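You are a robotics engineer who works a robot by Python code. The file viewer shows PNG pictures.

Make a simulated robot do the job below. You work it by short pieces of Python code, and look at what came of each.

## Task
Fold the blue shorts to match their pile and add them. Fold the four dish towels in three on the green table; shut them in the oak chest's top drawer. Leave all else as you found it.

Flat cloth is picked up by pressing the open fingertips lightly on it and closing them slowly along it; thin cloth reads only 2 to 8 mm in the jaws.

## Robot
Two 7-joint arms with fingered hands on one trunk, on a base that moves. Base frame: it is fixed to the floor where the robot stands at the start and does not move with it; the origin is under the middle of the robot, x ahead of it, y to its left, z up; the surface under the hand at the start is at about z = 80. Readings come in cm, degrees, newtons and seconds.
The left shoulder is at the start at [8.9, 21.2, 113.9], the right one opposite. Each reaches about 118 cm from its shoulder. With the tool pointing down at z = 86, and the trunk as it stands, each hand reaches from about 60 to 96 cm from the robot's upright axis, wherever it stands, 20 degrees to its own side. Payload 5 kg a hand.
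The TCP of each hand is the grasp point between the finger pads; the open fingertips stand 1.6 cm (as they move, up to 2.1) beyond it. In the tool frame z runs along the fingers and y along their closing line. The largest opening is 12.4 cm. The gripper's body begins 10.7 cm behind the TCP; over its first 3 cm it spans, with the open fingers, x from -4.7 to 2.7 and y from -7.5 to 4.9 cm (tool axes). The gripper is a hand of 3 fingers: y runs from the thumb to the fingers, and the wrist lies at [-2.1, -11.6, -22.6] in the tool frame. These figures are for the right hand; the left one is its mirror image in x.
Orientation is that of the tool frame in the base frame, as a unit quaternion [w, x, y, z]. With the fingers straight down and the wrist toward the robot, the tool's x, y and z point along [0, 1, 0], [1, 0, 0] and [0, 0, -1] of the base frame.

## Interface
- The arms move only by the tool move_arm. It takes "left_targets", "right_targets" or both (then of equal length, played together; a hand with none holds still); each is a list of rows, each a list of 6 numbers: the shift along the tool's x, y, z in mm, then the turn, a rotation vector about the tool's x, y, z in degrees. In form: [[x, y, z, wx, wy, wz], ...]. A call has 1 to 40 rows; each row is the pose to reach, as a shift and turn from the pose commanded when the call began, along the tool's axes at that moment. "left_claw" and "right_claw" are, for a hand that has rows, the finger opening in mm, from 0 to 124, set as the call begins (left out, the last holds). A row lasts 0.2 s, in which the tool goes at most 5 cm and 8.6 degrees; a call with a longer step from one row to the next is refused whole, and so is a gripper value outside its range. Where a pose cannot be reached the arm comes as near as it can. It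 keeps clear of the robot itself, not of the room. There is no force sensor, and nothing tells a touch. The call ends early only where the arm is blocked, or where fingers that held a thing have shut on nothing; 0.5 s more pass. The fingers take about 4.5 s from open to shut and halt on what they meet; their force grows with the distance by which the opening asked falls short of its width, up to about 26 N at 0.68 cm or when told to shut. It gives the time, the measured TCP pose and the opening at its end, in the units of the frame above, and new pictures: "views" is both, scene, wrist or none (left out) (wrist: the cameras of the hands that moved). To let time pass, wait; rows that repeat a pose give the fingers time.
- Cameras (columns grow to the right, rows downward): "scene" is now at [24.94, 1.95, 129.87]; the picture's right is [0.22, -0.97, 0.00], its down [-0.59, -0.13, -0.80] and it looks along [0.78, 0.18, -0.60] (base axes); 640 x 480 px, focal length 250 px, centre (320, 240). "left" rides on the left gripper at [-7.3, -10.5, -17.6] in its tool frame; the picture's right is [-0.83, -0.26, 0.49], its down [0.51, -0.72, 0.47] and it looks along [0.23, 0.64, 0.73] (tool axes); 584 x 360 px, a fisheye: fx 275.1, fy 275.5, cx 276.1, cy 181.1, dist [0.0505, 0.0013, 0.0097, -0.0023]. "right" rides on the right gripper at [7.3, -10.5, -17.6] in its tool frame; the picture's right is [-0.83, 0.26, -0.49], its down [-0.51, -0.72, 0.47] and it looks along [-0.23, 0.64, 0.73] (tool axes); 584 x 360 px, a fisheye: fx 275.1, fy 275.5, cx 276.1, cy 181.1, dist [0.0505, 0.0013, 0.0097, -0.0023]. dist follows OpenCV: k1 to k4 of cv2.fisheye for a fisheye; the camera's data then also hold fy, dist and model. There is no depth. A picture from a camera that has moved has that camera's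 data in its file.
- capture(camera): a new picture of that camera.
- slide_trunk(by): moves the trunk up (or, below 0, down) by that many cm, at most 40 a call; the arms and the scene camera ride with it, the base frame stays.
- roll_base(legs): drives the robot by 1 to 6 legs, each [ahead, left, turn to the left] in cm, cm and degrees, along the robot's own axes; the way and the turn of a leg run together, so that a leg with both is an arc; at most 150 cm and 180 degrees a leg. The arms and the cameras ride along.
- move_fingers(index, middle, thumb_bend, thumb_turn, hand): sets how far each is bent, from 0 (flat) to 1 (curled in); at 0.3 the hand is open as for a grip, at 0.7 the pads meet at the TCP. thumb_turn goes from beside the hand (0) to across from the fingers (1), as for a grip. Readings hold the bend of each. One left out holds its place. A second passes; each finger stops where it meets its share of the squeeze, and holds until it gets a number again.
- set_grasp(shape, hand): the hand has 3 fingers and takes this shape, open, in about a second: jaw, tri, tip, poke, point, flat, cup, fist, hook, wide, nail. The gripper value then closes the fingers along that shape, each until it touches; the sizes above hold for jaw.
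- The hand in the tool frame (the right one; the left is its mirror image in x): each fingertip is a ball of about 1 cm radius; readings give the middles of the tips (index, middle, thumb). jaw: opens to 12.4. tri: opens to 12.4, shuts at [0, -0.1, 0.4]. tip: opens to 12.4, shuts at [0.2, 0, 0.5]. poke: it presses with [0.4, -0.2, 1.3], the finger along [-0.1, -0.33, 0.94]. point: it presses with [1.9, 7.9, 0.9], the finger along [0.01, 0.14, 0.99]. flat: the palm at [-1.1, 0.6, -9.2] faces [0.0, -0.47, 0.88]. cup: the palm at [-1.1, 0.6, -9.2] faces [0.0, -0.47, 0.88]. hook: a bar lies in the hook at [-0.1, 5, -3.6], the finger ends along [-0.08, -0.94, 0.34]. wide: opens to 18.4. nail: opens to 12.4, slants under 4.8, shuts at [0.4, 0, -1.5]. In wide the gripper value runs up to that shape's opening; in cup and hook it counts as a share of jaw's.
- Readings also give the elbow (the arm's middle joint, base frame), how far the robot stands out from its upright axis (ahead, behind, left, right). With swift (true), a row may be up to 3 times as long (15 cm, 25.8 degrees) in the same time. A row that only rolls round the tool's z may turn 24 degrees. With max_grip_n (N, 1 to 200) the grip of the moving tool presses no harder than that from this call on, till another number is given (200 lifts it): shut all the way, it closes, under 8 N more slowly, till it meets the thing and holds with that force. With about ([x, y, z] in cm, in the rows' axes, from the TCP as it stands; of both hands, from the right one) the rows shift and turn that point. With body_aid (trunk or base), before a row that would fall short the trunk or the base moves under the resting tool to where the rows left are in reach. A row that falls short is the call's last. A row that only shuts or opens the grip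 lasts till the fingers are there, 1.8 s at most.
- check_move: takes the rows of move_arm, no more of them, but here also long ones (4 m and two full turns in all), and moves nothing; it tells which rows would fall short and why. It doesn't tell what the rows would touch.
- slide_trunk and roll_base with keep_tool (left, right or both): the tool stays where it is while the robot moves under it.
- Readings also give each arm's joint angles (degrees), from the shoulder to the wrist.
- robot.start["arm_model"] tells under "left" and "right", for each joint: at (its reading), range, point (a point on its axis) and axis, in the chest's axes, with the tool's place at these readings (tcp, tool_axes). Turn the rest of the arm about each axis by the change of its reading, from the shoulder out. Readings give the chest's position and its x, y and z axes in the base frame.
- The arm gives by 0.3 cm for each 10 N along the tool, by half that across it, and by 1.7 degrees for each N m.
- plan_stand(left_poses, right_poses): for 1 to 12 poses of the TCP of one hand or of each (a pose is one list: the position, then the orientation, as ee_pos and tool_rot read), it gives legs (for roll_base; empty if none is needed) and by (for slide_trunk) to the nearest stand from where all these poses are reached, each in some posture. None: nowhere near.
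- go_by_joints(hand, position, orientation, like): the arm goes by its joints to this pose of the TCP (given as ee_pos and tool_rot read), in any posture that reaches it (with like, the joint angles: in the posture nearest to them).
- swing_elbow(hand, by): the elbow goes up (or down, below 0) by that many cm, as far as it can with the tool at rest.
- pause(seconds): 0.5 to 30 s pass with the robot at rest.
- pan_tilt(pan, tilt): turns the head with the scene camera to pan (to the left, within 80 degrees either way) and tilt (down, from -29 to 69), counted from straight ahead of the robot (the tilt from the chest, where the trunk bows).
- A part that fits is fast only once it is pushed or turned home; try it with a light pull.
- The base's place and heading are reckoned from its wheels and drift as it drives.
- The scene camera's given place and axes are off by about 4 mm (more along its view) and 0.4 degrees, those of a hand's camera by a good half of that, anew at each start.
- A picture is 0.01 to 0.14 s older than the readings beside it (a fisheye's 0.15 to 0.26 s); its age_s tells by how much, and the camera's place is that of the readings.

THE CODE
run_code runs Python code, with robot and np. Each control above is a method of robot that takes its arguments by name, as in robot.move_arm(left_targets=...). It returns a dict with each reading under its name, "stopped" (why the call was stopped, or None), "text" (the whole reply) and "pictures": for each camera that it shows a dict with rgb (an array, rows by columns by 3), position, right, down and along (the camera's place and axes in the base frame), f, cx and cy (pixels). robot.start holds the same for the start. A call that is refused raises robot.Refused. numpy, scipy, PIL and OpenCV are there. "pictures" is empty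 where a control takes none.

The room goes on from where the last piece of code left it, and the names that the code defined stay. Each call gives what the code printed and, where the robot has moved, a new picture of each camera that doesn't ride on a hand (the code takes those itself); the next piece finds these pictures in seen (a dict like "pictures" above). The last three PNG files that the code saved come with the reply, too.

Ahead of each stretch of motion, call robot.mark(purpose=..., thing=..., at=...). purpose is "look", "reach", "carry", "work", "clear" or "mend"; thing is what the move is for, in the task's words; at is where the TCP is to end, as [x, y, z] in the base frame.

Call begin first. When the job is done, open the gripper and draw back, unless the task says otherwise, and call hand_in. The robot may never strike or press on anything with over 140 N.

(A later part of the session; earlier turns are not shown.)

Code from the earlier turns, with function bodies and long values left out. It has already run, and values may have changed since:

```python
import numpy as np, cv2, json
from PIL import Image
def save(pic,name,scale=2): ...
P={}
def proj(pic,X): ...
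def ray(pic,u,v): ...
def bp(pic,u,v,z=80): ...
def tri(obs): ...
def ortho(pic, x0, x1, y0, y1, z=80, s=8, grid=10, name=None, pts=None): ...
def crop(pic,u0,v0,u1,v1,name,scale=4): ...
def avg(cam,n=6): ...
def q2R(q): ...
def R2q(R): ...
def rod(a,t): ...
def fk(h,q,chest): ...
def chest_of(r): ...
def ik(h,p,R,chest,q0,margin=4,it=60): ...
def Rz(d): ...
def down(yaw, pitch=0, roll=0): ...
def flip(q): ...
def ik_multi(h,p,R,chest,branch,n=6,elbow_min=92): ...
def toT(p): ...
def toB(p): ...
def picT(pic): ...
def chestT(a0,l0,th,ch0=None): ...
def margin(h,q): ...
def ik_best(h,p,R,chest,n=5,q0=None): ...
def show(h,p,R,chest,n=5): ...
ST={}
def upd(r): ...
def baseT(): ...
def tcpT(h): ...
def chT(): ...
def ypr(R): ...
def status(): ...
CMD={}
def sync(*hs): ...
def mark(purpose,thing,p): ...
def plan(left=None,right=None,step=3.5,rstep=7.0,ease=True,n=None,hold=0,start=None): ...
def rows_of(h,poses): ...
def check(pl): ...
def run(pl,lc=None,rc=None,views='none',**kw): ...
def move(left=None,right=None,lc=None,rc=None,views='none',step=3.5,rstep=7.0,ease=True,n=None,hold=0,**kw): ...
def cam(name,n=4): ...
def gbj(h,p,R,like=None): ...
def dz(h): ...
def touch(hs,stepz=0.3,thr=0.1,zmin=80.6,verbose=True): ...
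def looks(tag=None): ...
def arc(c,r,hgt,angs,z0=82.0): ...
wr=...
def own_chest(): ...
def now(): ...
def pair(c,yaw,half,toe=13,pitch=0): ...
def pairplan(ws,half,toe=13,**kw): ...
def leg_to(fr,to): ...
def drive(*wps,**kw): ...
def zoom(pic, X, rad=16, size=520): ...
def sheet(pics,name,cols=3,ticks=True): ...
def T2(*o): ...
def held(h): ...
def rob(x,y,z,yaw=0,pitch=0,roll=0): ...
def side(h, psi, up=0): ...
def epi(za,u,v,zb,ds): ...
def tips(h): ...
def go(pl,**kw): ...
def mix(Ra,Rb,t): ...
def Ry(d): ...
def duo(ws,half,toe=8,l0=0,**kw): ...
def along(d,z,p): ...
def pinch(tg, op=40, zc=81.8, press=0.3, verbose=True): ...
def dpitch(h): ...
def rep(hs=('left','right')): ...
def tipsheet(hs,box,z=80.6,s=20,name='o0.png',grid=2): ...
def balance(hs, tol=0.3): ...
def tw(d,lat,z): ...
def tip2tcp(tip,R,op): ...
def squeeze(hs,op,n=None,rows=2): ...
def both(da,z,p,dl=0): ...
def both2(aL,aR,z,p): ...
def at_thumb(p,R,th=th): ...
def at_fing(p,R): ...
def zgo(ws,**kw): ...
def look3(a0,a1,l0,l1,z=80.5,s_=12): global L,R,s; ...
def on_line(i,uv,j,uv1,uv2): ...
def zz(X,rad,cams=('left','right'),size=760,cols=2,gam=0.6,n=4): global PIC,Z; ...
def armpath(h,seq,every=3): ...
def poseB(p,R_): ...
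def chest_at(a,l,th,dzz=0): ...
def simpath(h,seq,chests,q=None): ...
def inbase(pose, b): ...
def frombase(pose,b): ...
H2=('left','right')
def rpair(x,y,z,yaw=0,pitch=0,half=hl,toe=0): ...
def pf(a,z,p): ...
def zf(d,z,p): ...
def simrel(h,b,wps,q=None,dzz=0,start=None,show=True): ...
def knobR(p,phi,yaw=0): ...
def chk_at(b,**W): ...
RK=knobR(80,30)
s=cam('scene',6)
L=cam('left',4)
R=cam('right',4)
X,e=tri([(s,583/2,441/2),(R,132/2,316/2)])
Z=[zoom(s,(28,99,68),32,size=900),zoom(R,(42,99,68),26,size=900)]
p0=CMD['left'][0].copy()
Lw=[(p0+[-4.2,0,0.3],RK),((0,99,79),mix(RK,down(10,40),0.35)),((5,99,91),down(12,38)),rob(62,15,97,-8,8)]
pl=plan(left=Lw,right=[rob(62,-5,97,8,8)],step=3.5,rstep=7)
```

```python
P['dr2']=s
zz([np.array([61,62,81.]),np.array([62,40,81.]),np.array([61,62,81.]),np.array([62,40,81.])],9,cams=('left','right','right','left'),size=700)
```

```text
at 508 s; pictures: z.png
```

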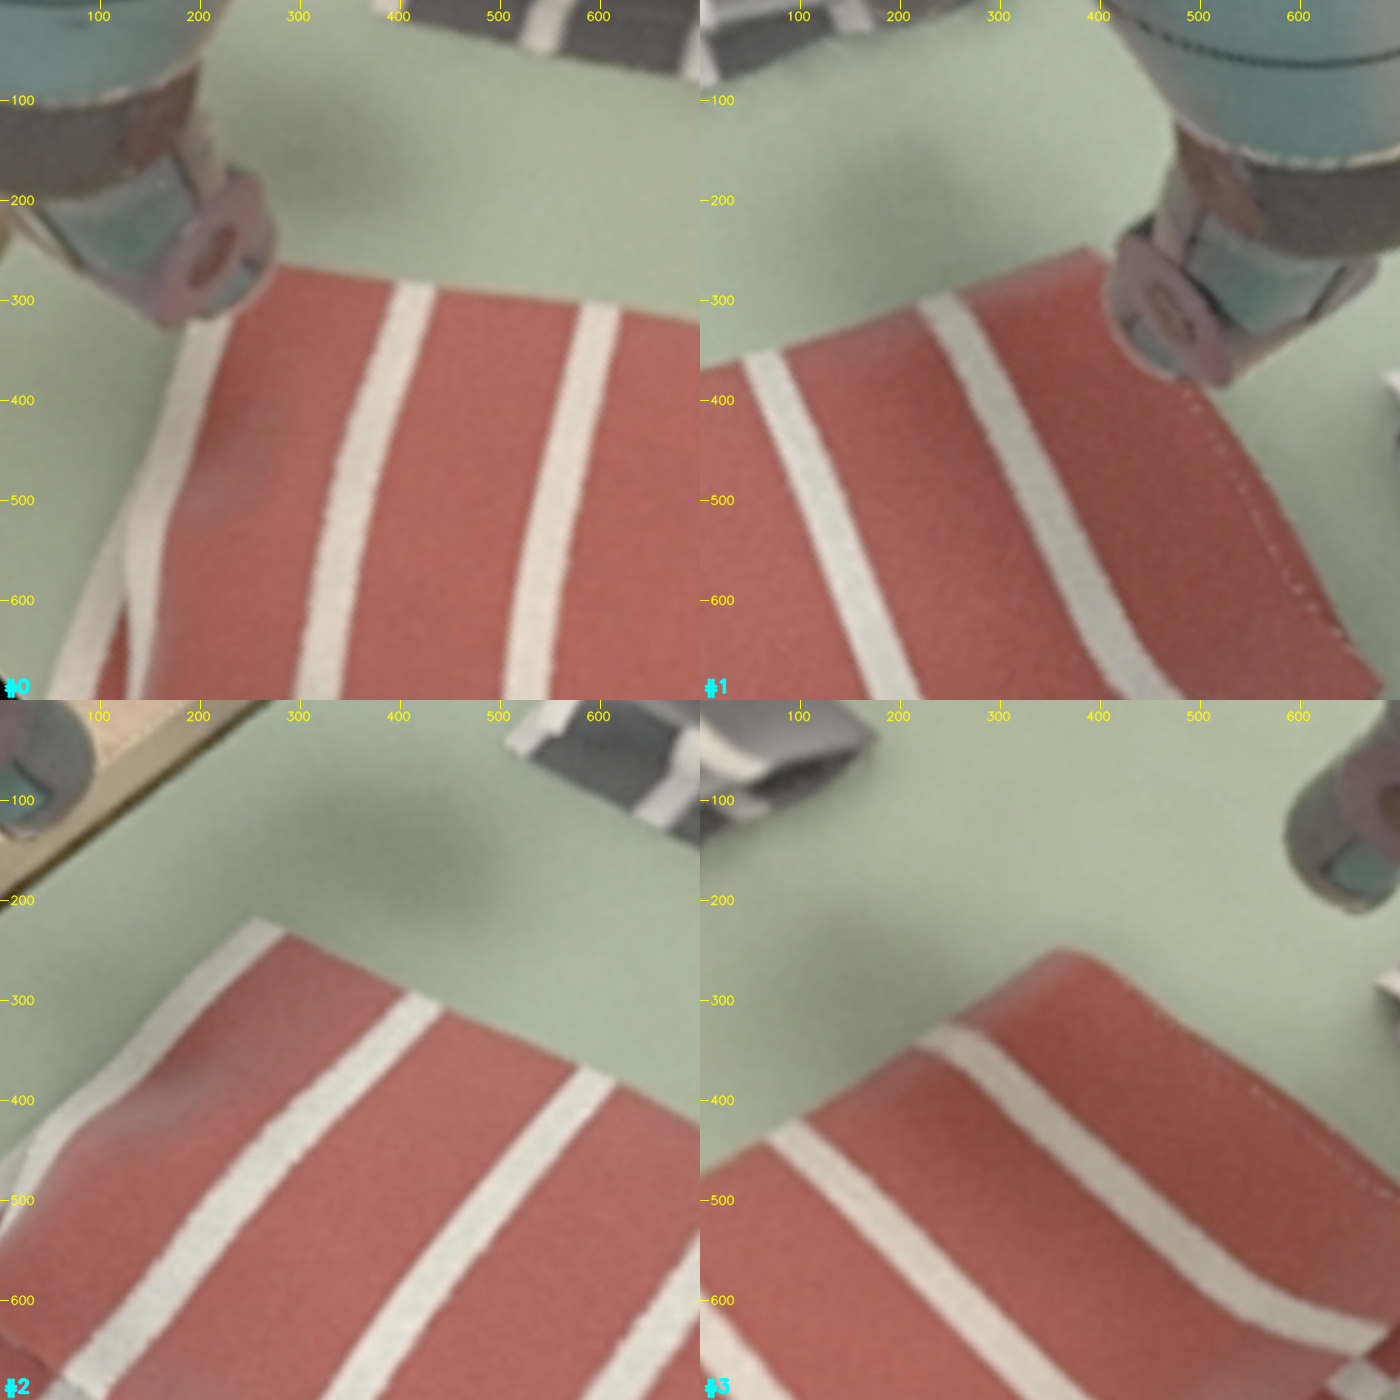

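```python
gl=np.array([61.1,60.6,81.45]); gr=np.array([62.5,41.4,81.7]); Rl=down(-4,-2.2); Rr=down(12,-2.2)
go(plan(left=[(gl+[0,0,4.5],Rl),(gl,Rl)],right=[(gr+[0,0,4.5],Rr),(gr,Rr)],step=2.6)); rep()
def zg(rad=7,size=600): 
    a,b=[tcpT(h)[0]*[1,1,0]+[0,0,tcpT(h)[0][2]-1] for h in H2]; zz([a,b,a,b],rad,cams=('left','right','right','left'),size=size)
zg()
```

```text
dev left [ 0.14 -0.22  0.17]
  dev right [ 0.12 -0.17  0.3 ]
    left z 81.62 dz 0.17 dpitch 0.39 w 5.12 tips y,z [(3.48, 0.4), (3.32, 0.31), (-3.54, 0.22)]
    right z 82.00 dz 0.30 dpitch 0.33 w 4.87 tips y,z [(3.43, 0.52), (3.51, 0.55), (-3.53, 0.4)]
at 510 s; pictures: scene, z.png
```

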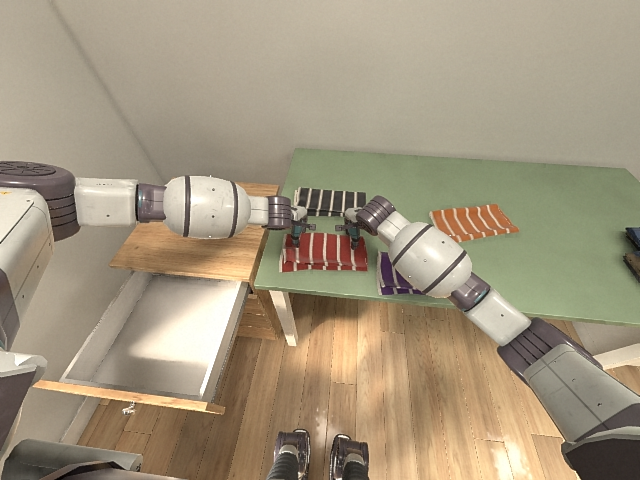

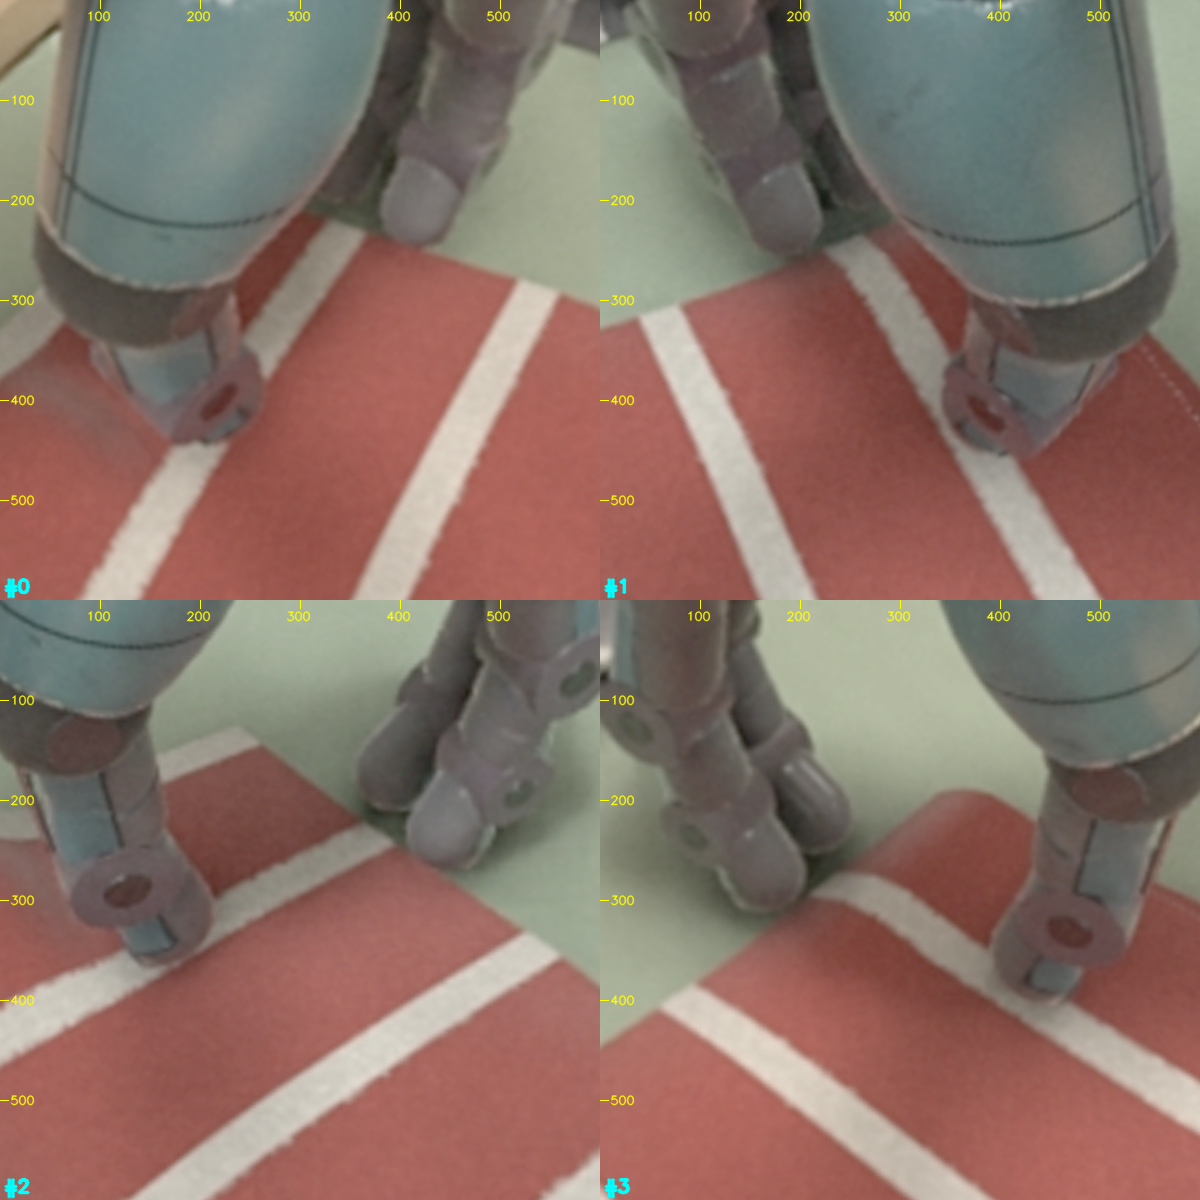

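```python
squeeze(H2,22,6); rep(); zg()
```

```text
dev left [ 0.19 -0.23  0.08]
  dev right [ 0.2  -0.17  0.29]
    left z 81.53 dz 0.08 dpitch 0.01 w 2.45 tips y,z [(1.7, 0.36), (1.84, 0.45), (-1.99, 0.21)]
    right z 81.99 dz 0.29 dpitch 0.53 w 2.76 tips y,z [(2.23, 0.46), (2.27, 0.44), (-1.97, 0.18)]
at 512 s; pictures: scene, z.png
```

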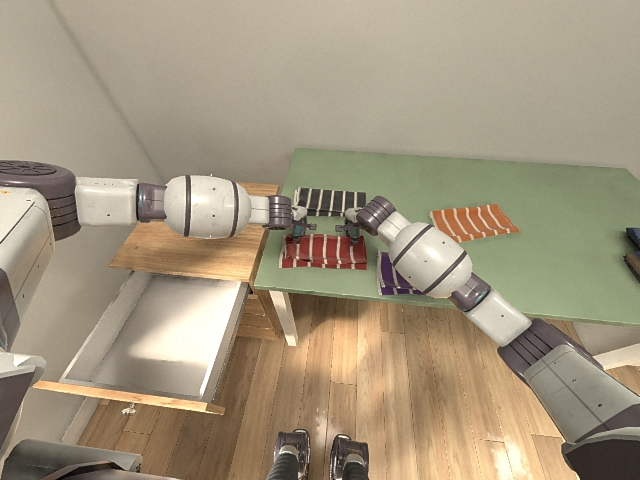

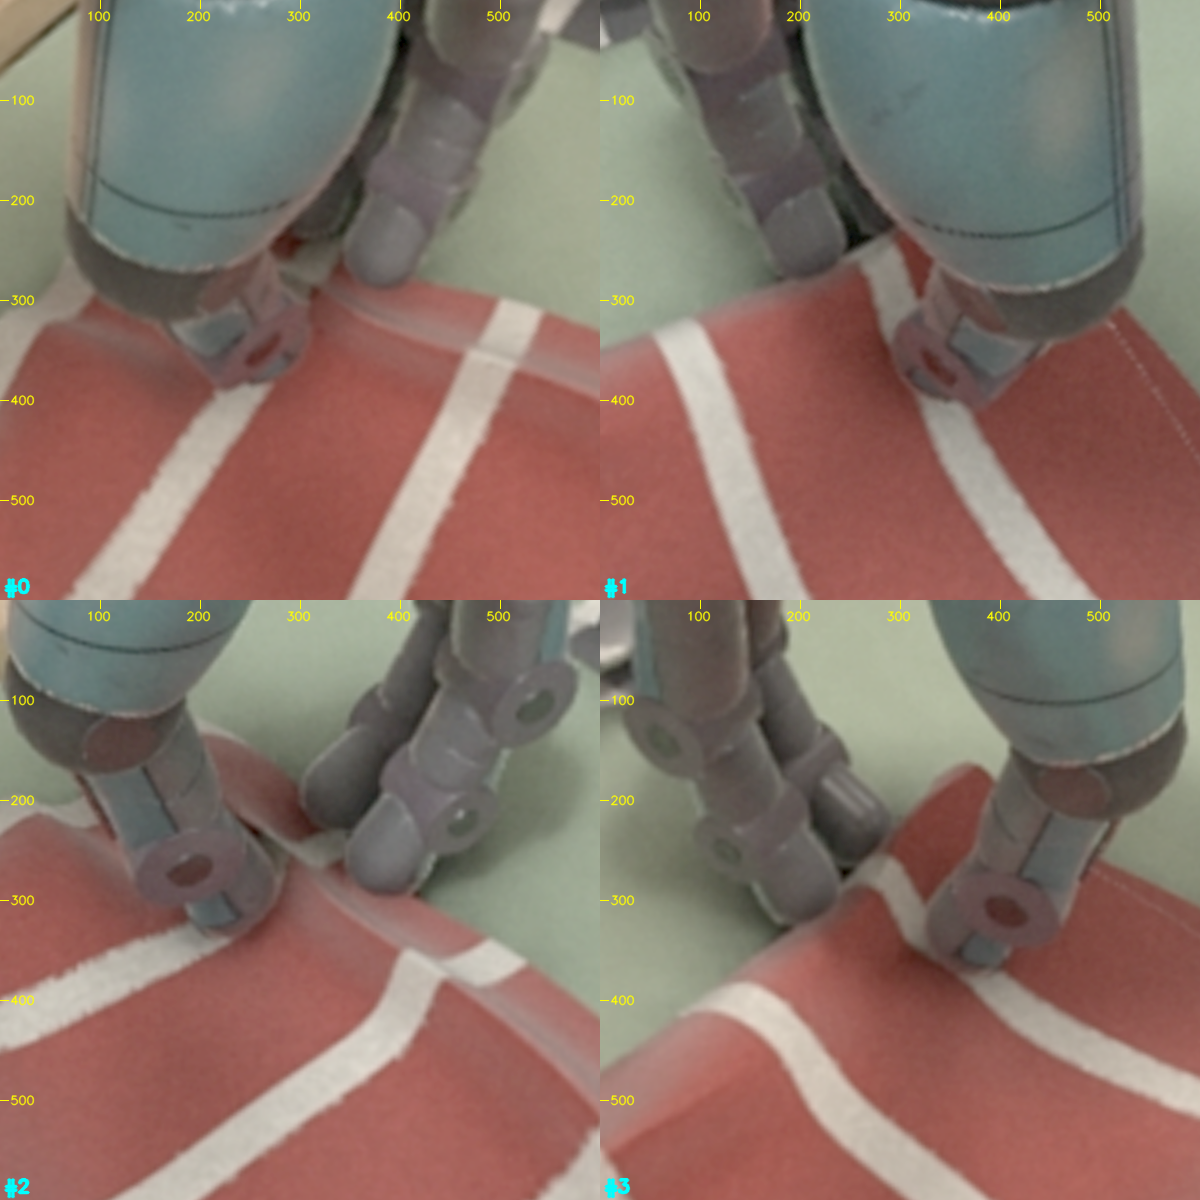

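```python
squeeze(H2,0,200); print(held('left'),held('right')); rep()
mark('carry','red dish towel',(27,112,68))
go(plan(left=[(gl+[-0.5,0,6],Rl)],right=[(gr+[-0.8,0,6],Rr)],step=1.5)); print(held('left'),held('right')); rep()
L=cam('left',4); R=cam('right',4); wr(L,R,'w0.png'); zg(9,640)
```

```text
dev left [ 0.18 -0.22  0.07]
  dev right [ 0.14 -0.17  0.18]
1.92 1.86
    left z 81.52 dz 0.07 dpitch 0.01 w 0.98 tips y,z [(1.0, 0.36), (0.99, 0.24), (-0.92, 0.12)]
    right z 81.88 dz 0.18 dpitch 0.08 w 1.13 tips y,z [(1.4, 0.42), (1.35, 0.37), (-0.49, 0.02)]
1.63 1.47
    left z 87.33 dz -0.12 dpitch 0.01 w 0.23 tips y,z [(0.93, 0.48), (0.57, 0.28), (-0.88, 0.22)]
    right z 87.73 dz 0.03 dpitch -0.02 w 0.54 tips y,z [(1.27, 0.45), (0.78, 0.29), (-0.45, 0.13)]
at 516 s; pictures: scene, w0.png, z.png
```

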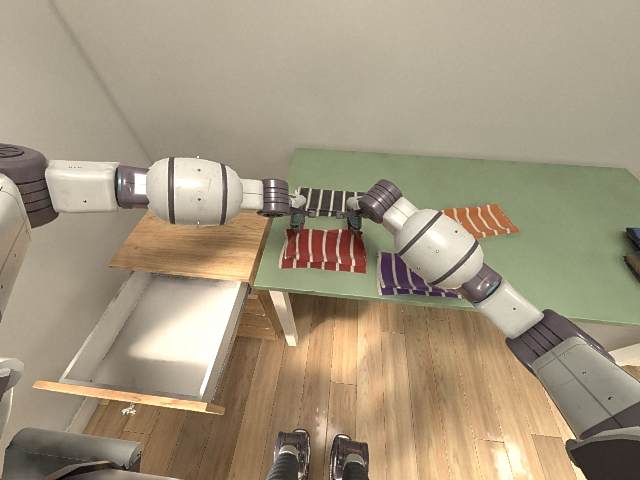

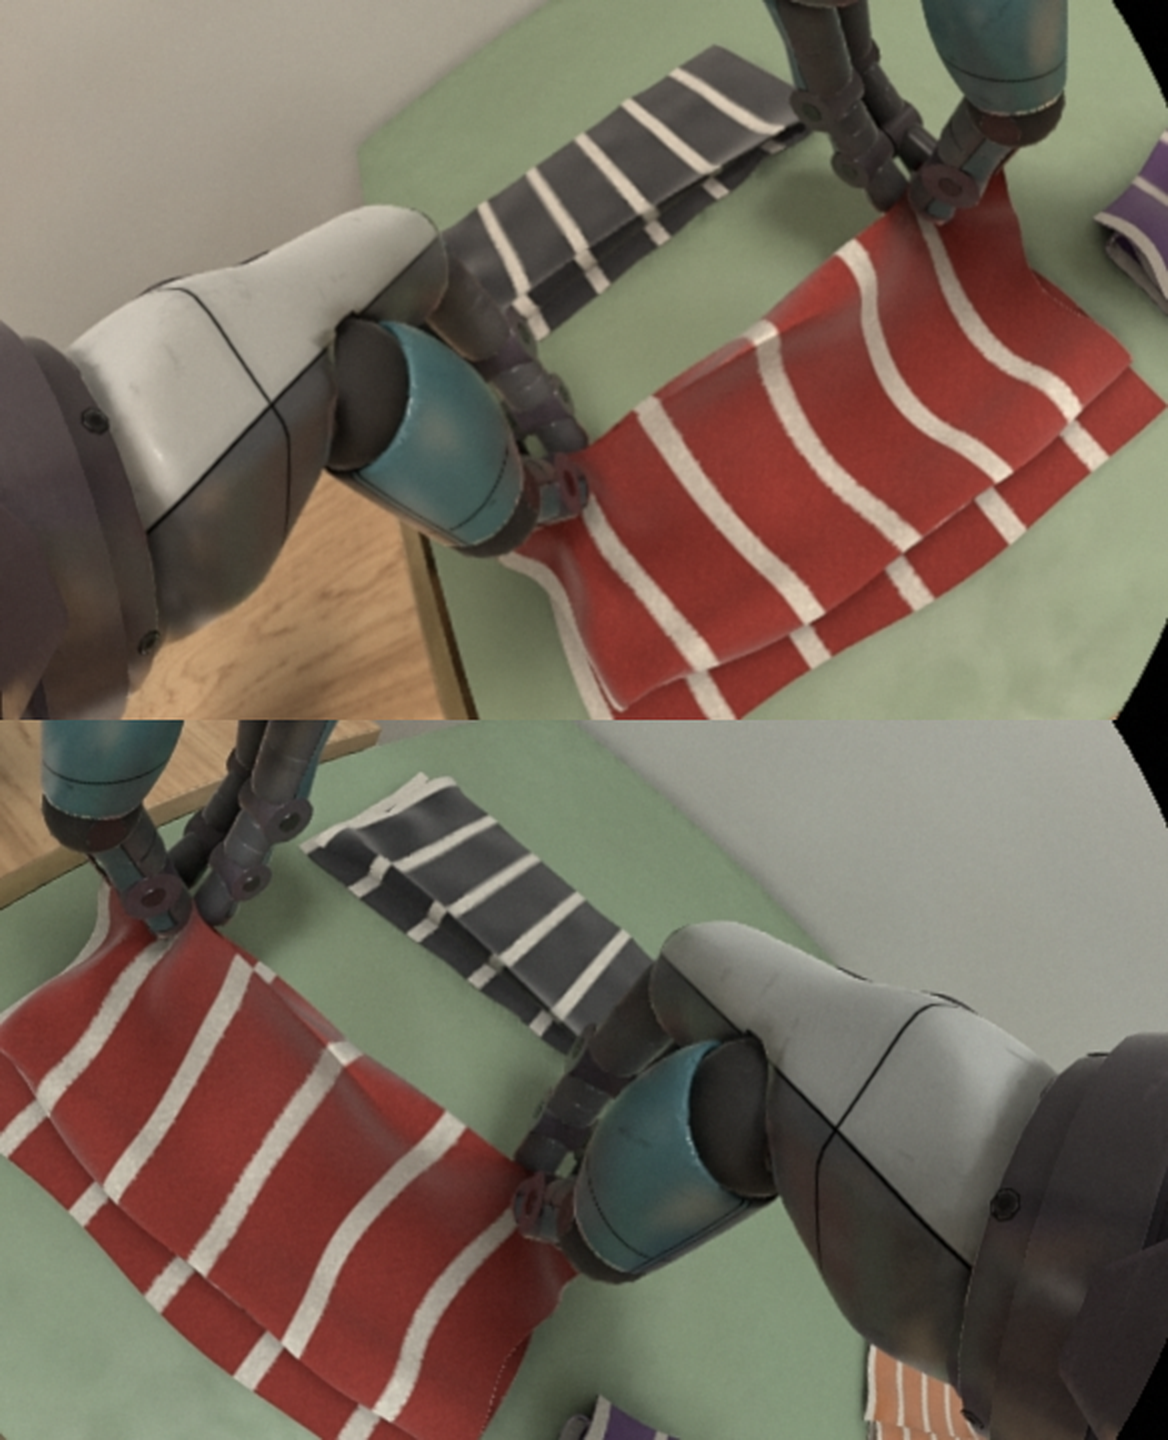

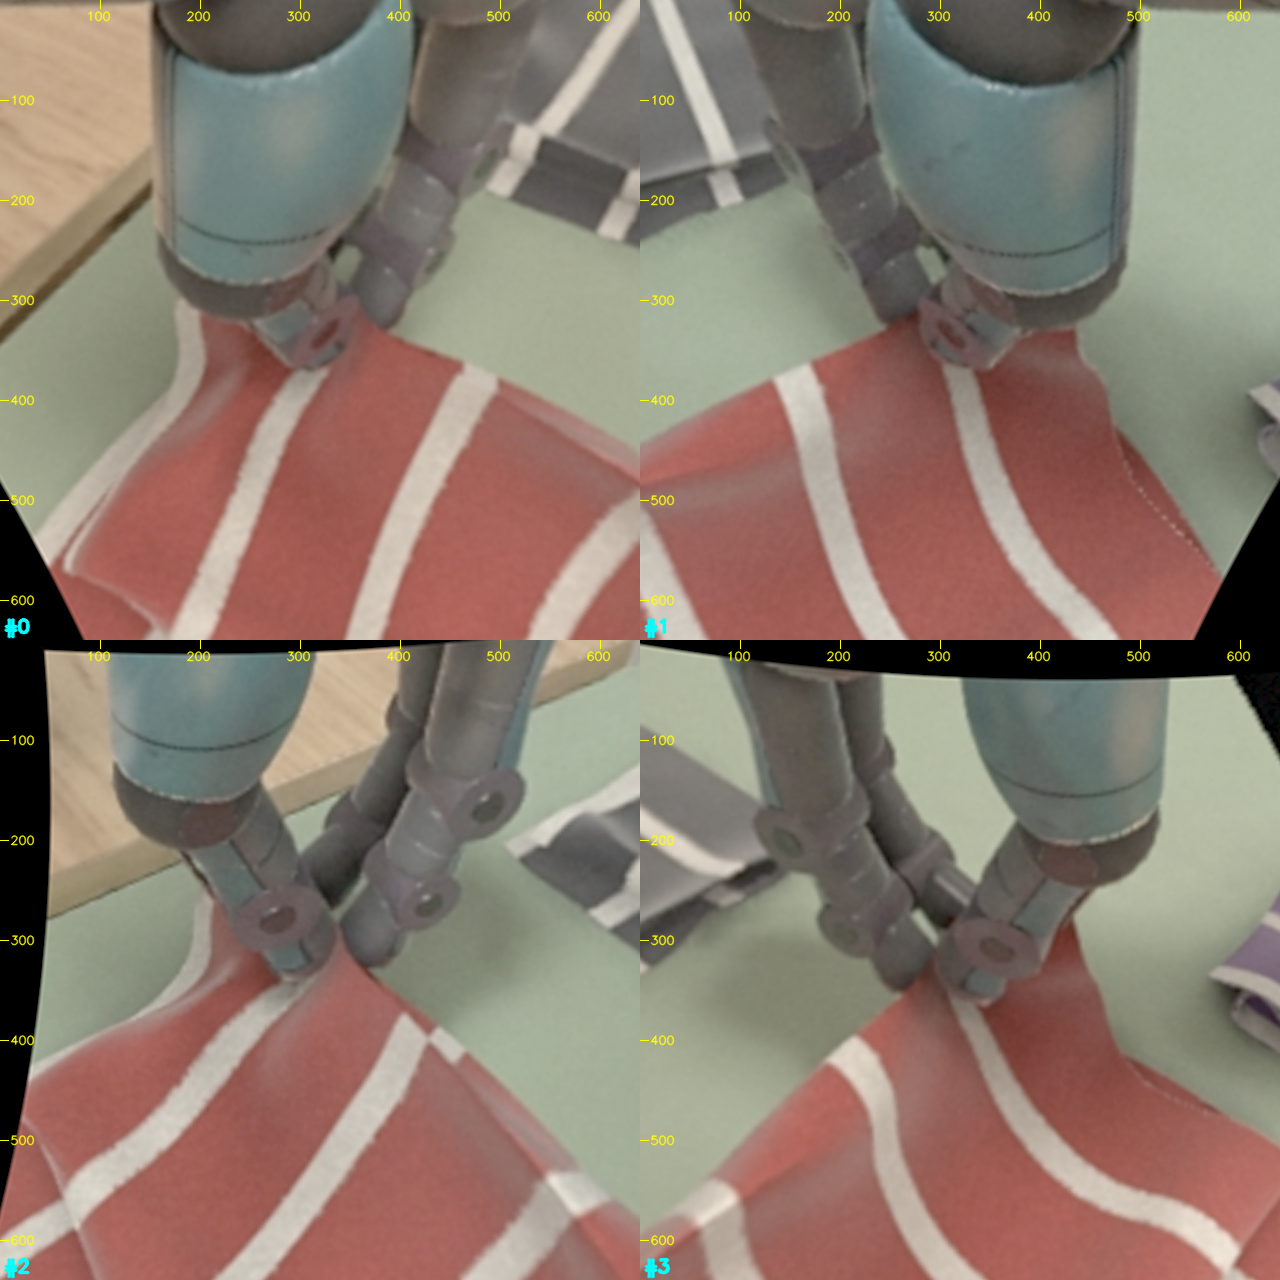

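```python
for X in [(64,36.5,81),(62,36.5,81),(60,36.5,81),(62,66,81),(60,66,81),(58,66,81)]: print(X,[np.round(proj(z,X)).astype(int).tolist() for z in Z])
print(T2((1,472,425),(3,480,412)))
look3(40,75,28,75,z=80.5,s_=14)
Zs=zoom(s,(56,51,82),20,size=900); save(Zs,'s0.png',1)
```

```text
(64, 36.5, 81) [[1136, 742], [411, 314], [1154, 1170], [362, 327]]
(62, 36.5, 81) [[1130, 816], [438, 357], [1103, 1253], [405, 355]]
(60, 36.5, 81) [[1123, 896], [466, 403], [1048, 1343], [450, 385]]
(62, 66, 81) [[211, 303], [-509, 745], [263, 307], [-565, 1223]]
(60, 66, 81) [[177, 342], [-516, 824], [216, 330], [-533, 1329]]
(58, 66, 81) [[141, 384], [-524, 910], [166, 355], [-498, 1447]]
[58.8 36.9 81.2] [[3.8, 8.2], [-6.4, -6.2]]
[58.7861474  36.87620081 81.2473234 ]
at 516 s; pictures: o1.png, w0.png, s0.png
```

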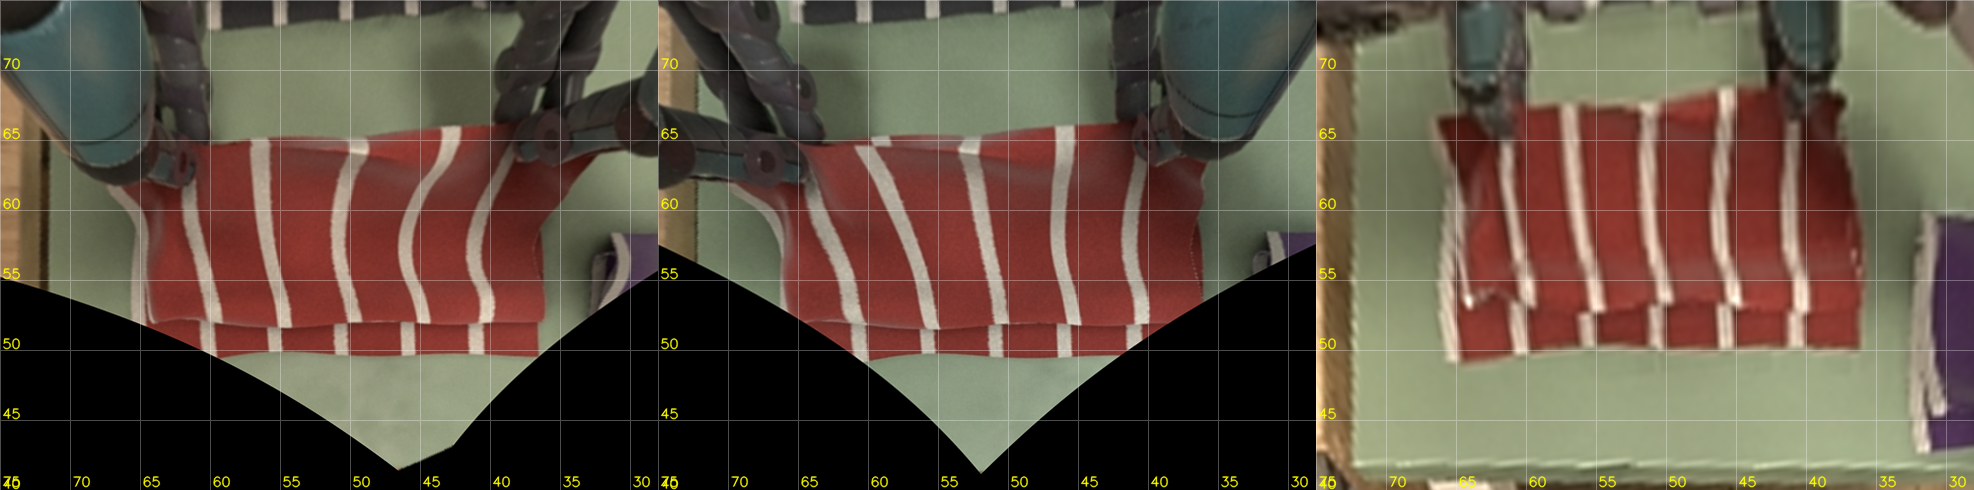

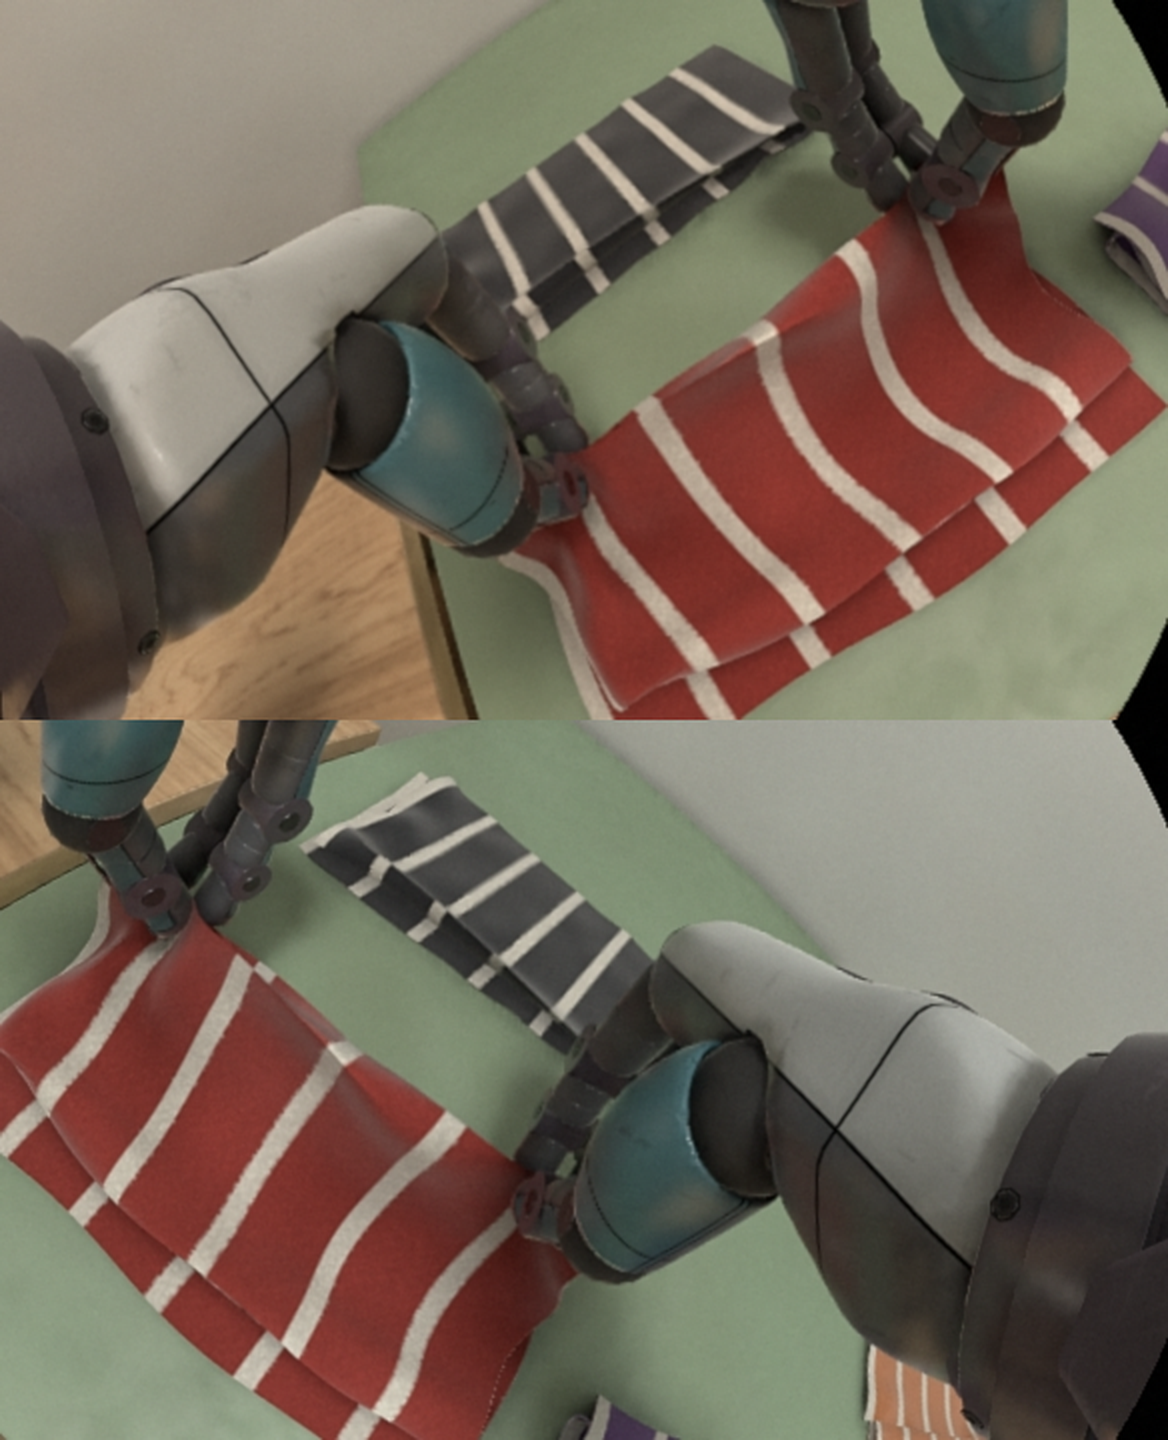

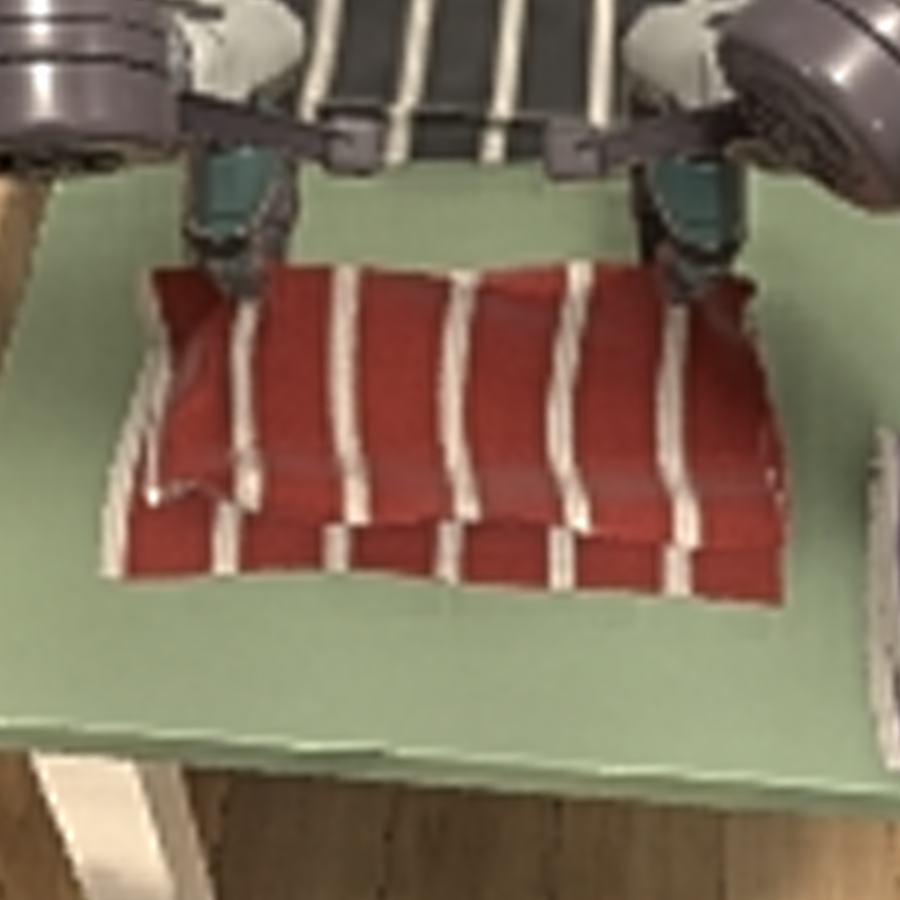

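```python
zz([np.array([57,65.3,82.5]),np.array([58,37,82.5]),np.array([57,65.3,82.5]),np.array([58,37,82.5]),np.array([57,65.3,82.5]),np.array([58,37,82.5])],7,cams=('left','right','right','left','scene','scene'),size=640,cols=2,gam=0.5,n=10)
```

```text
at 516 s; pictures: z.png
```

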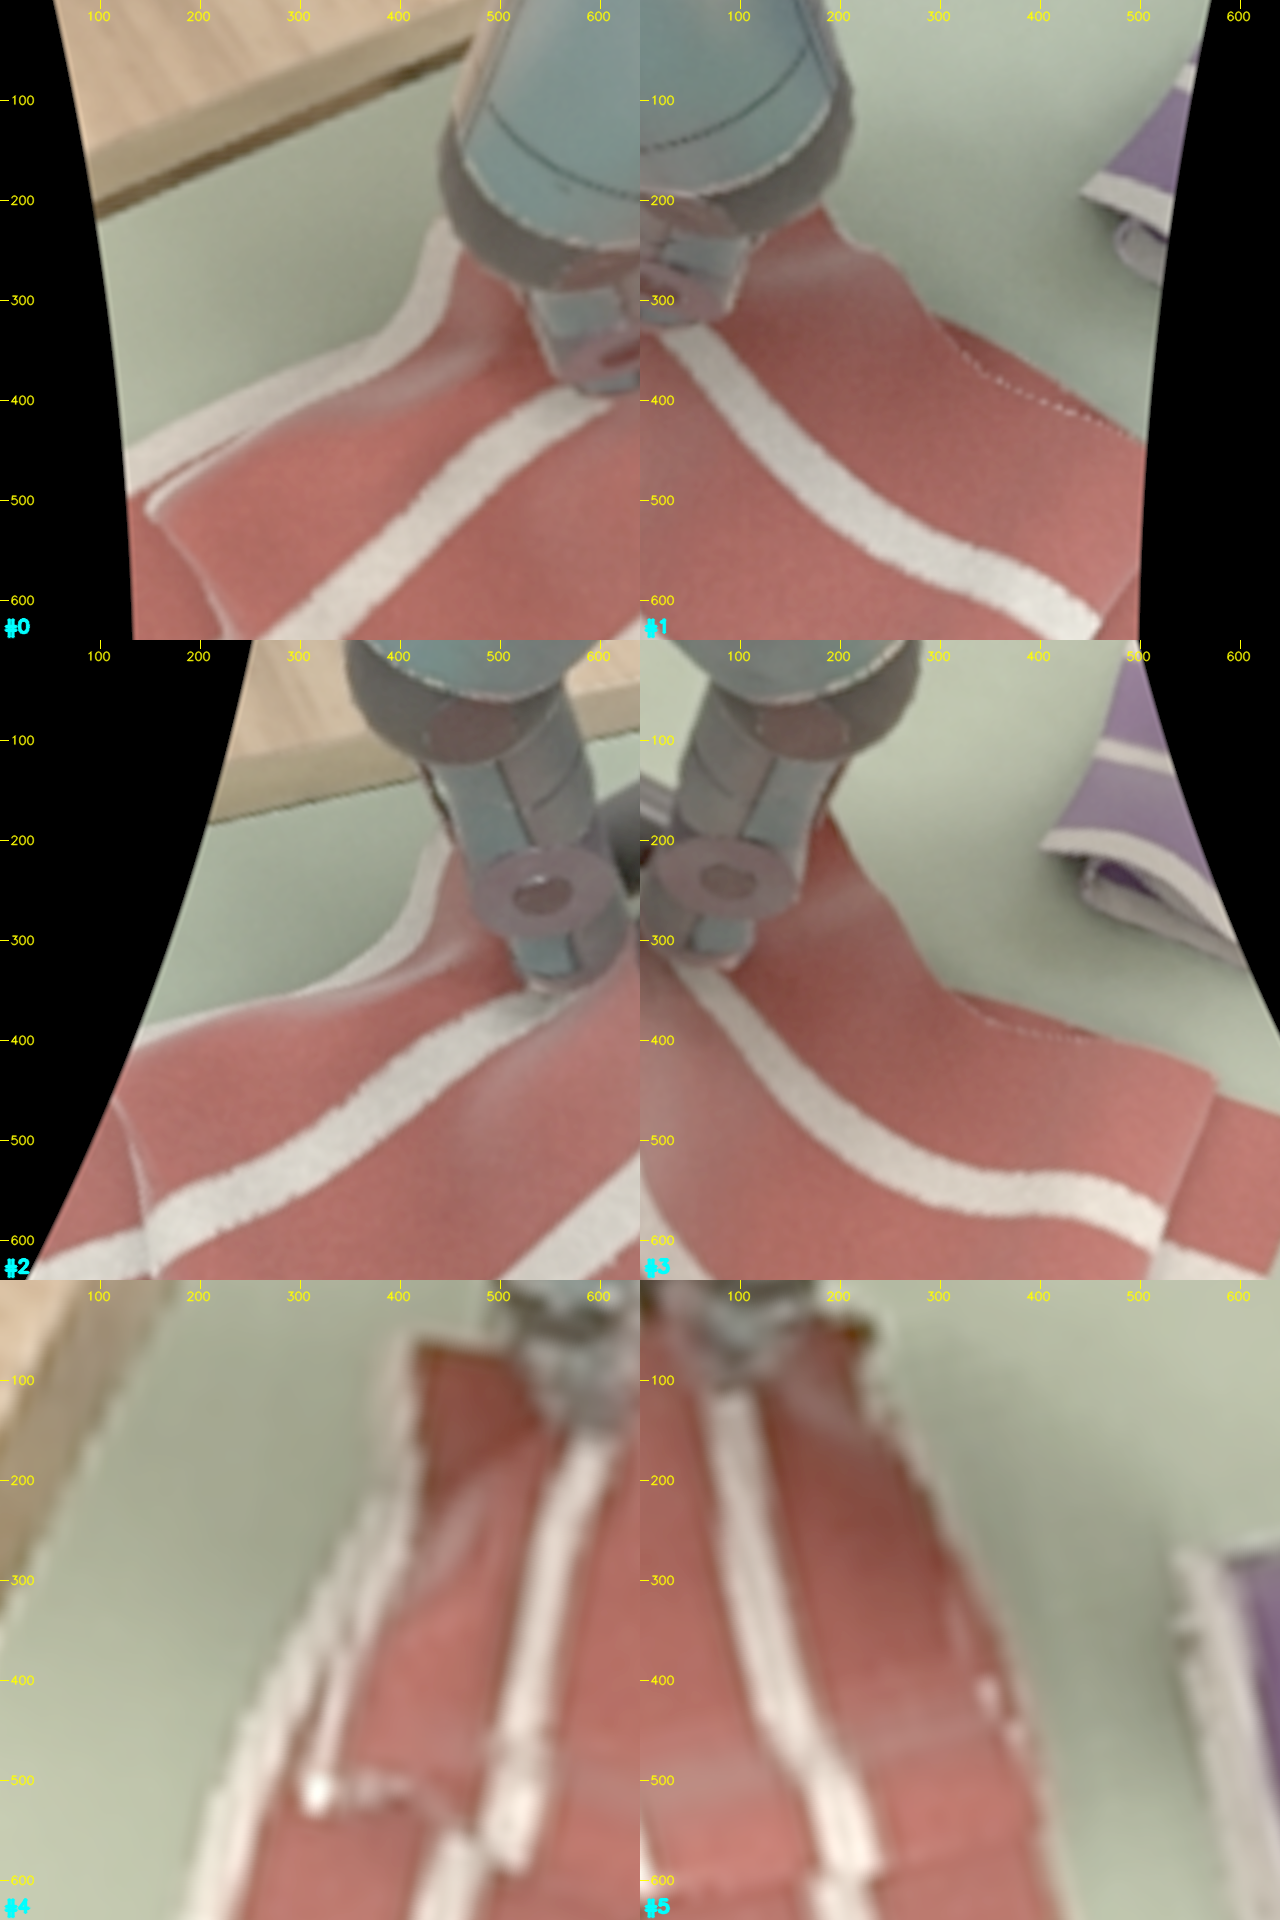

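```python
mark('mend','red dish towel',(60.2,51,84.3))
def rf(a,z,p,dl=0,dr=0): return (np.array([a+dl,60.6,z-0.1]),down(-6,p)),(np.array([a+dr,41.4,z+0.1]),down(10,p))
W=[rf(56.8,90.6,-2,-0.3,0.3),rf(52.5,93.2,0,-0.2,0.2),rf(49.6,93.3,0,-0.2,0.2)]
go(plan(left=[w[0] for w in W],right=[w[1] for w in W],step=1.8)); print(held('left'),held('right'))
look3(40,75,28,75,z=81,s_=14)
```

```text
dev left [-0.   -0.24 -0.1 ]
  dev right [ 0.15 -0.24 -0.04]
1.67 1.47
at 519 s; pictures: scene, o1.png, w0.png
```

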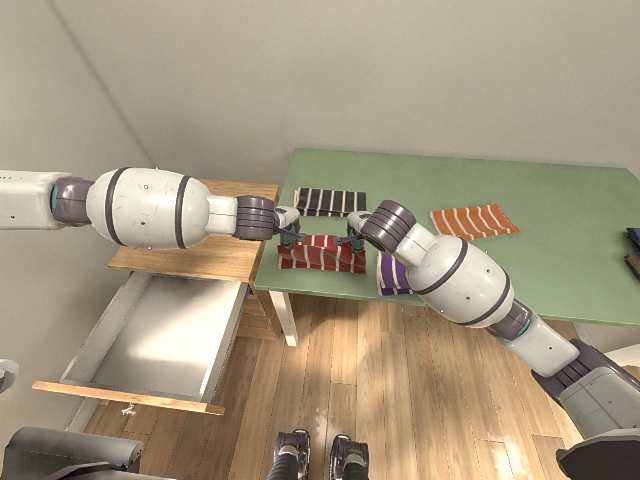

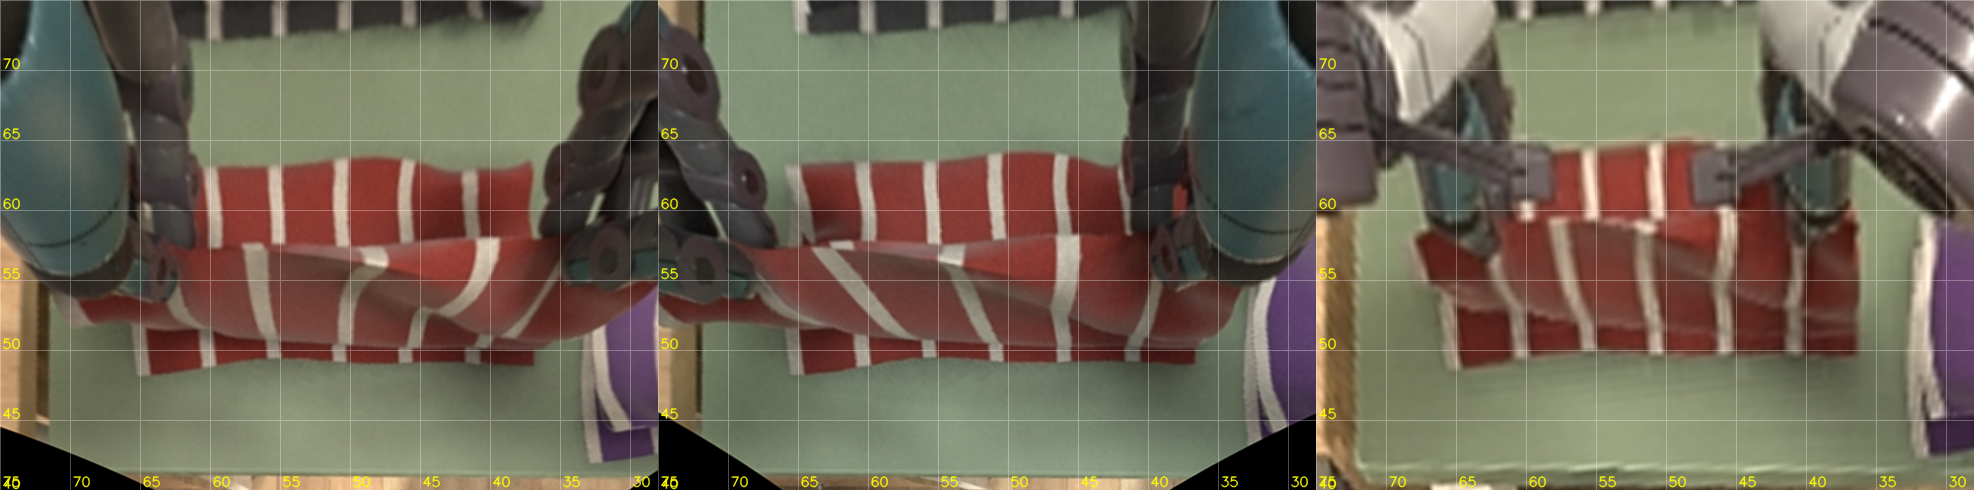

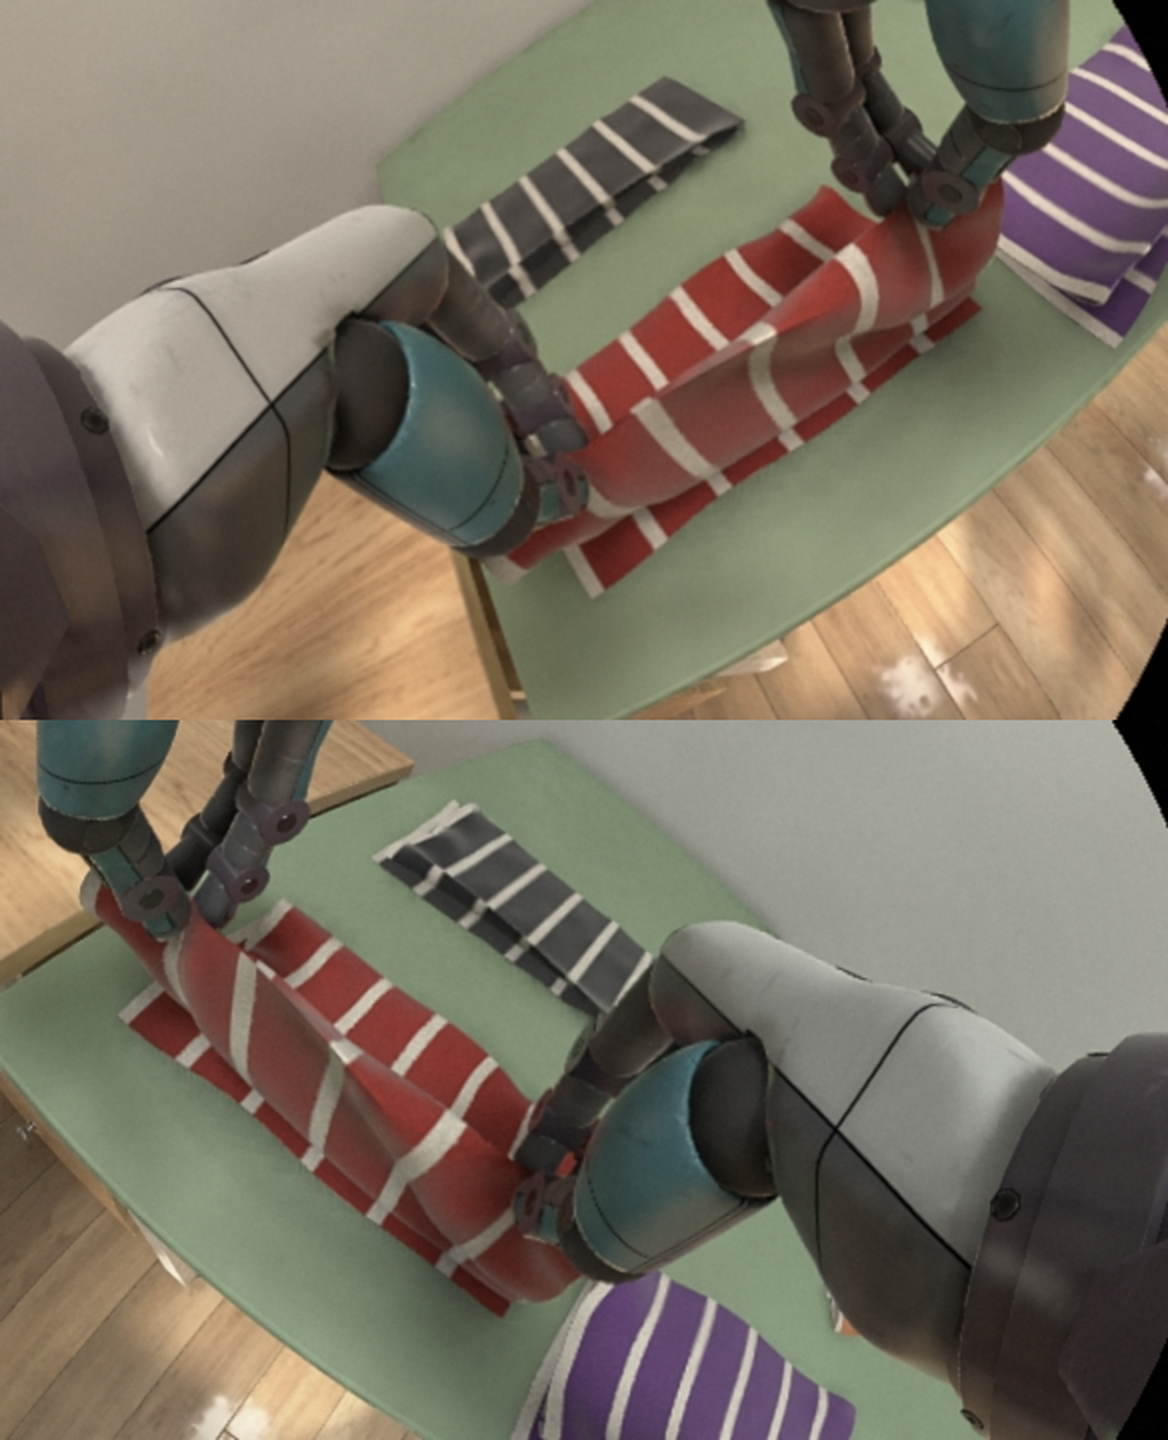

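```python
W=[rf(53,90.8,0,-0.3,0.3),rf(57,87.4,-1,-0.4,0.4),rf(60.4,84.2,-2,-0.4,0.4)]
go(plan(left=[w[0] for w in W],right=[w[1] for w in W],step=1.8)); print(held('left'),held('right'))
look3(40,75,28,75,z=81.3,s_=14)
```

```text
1.67 1.47
at 521 s; pictures: scene, o1.png, w0.png
```

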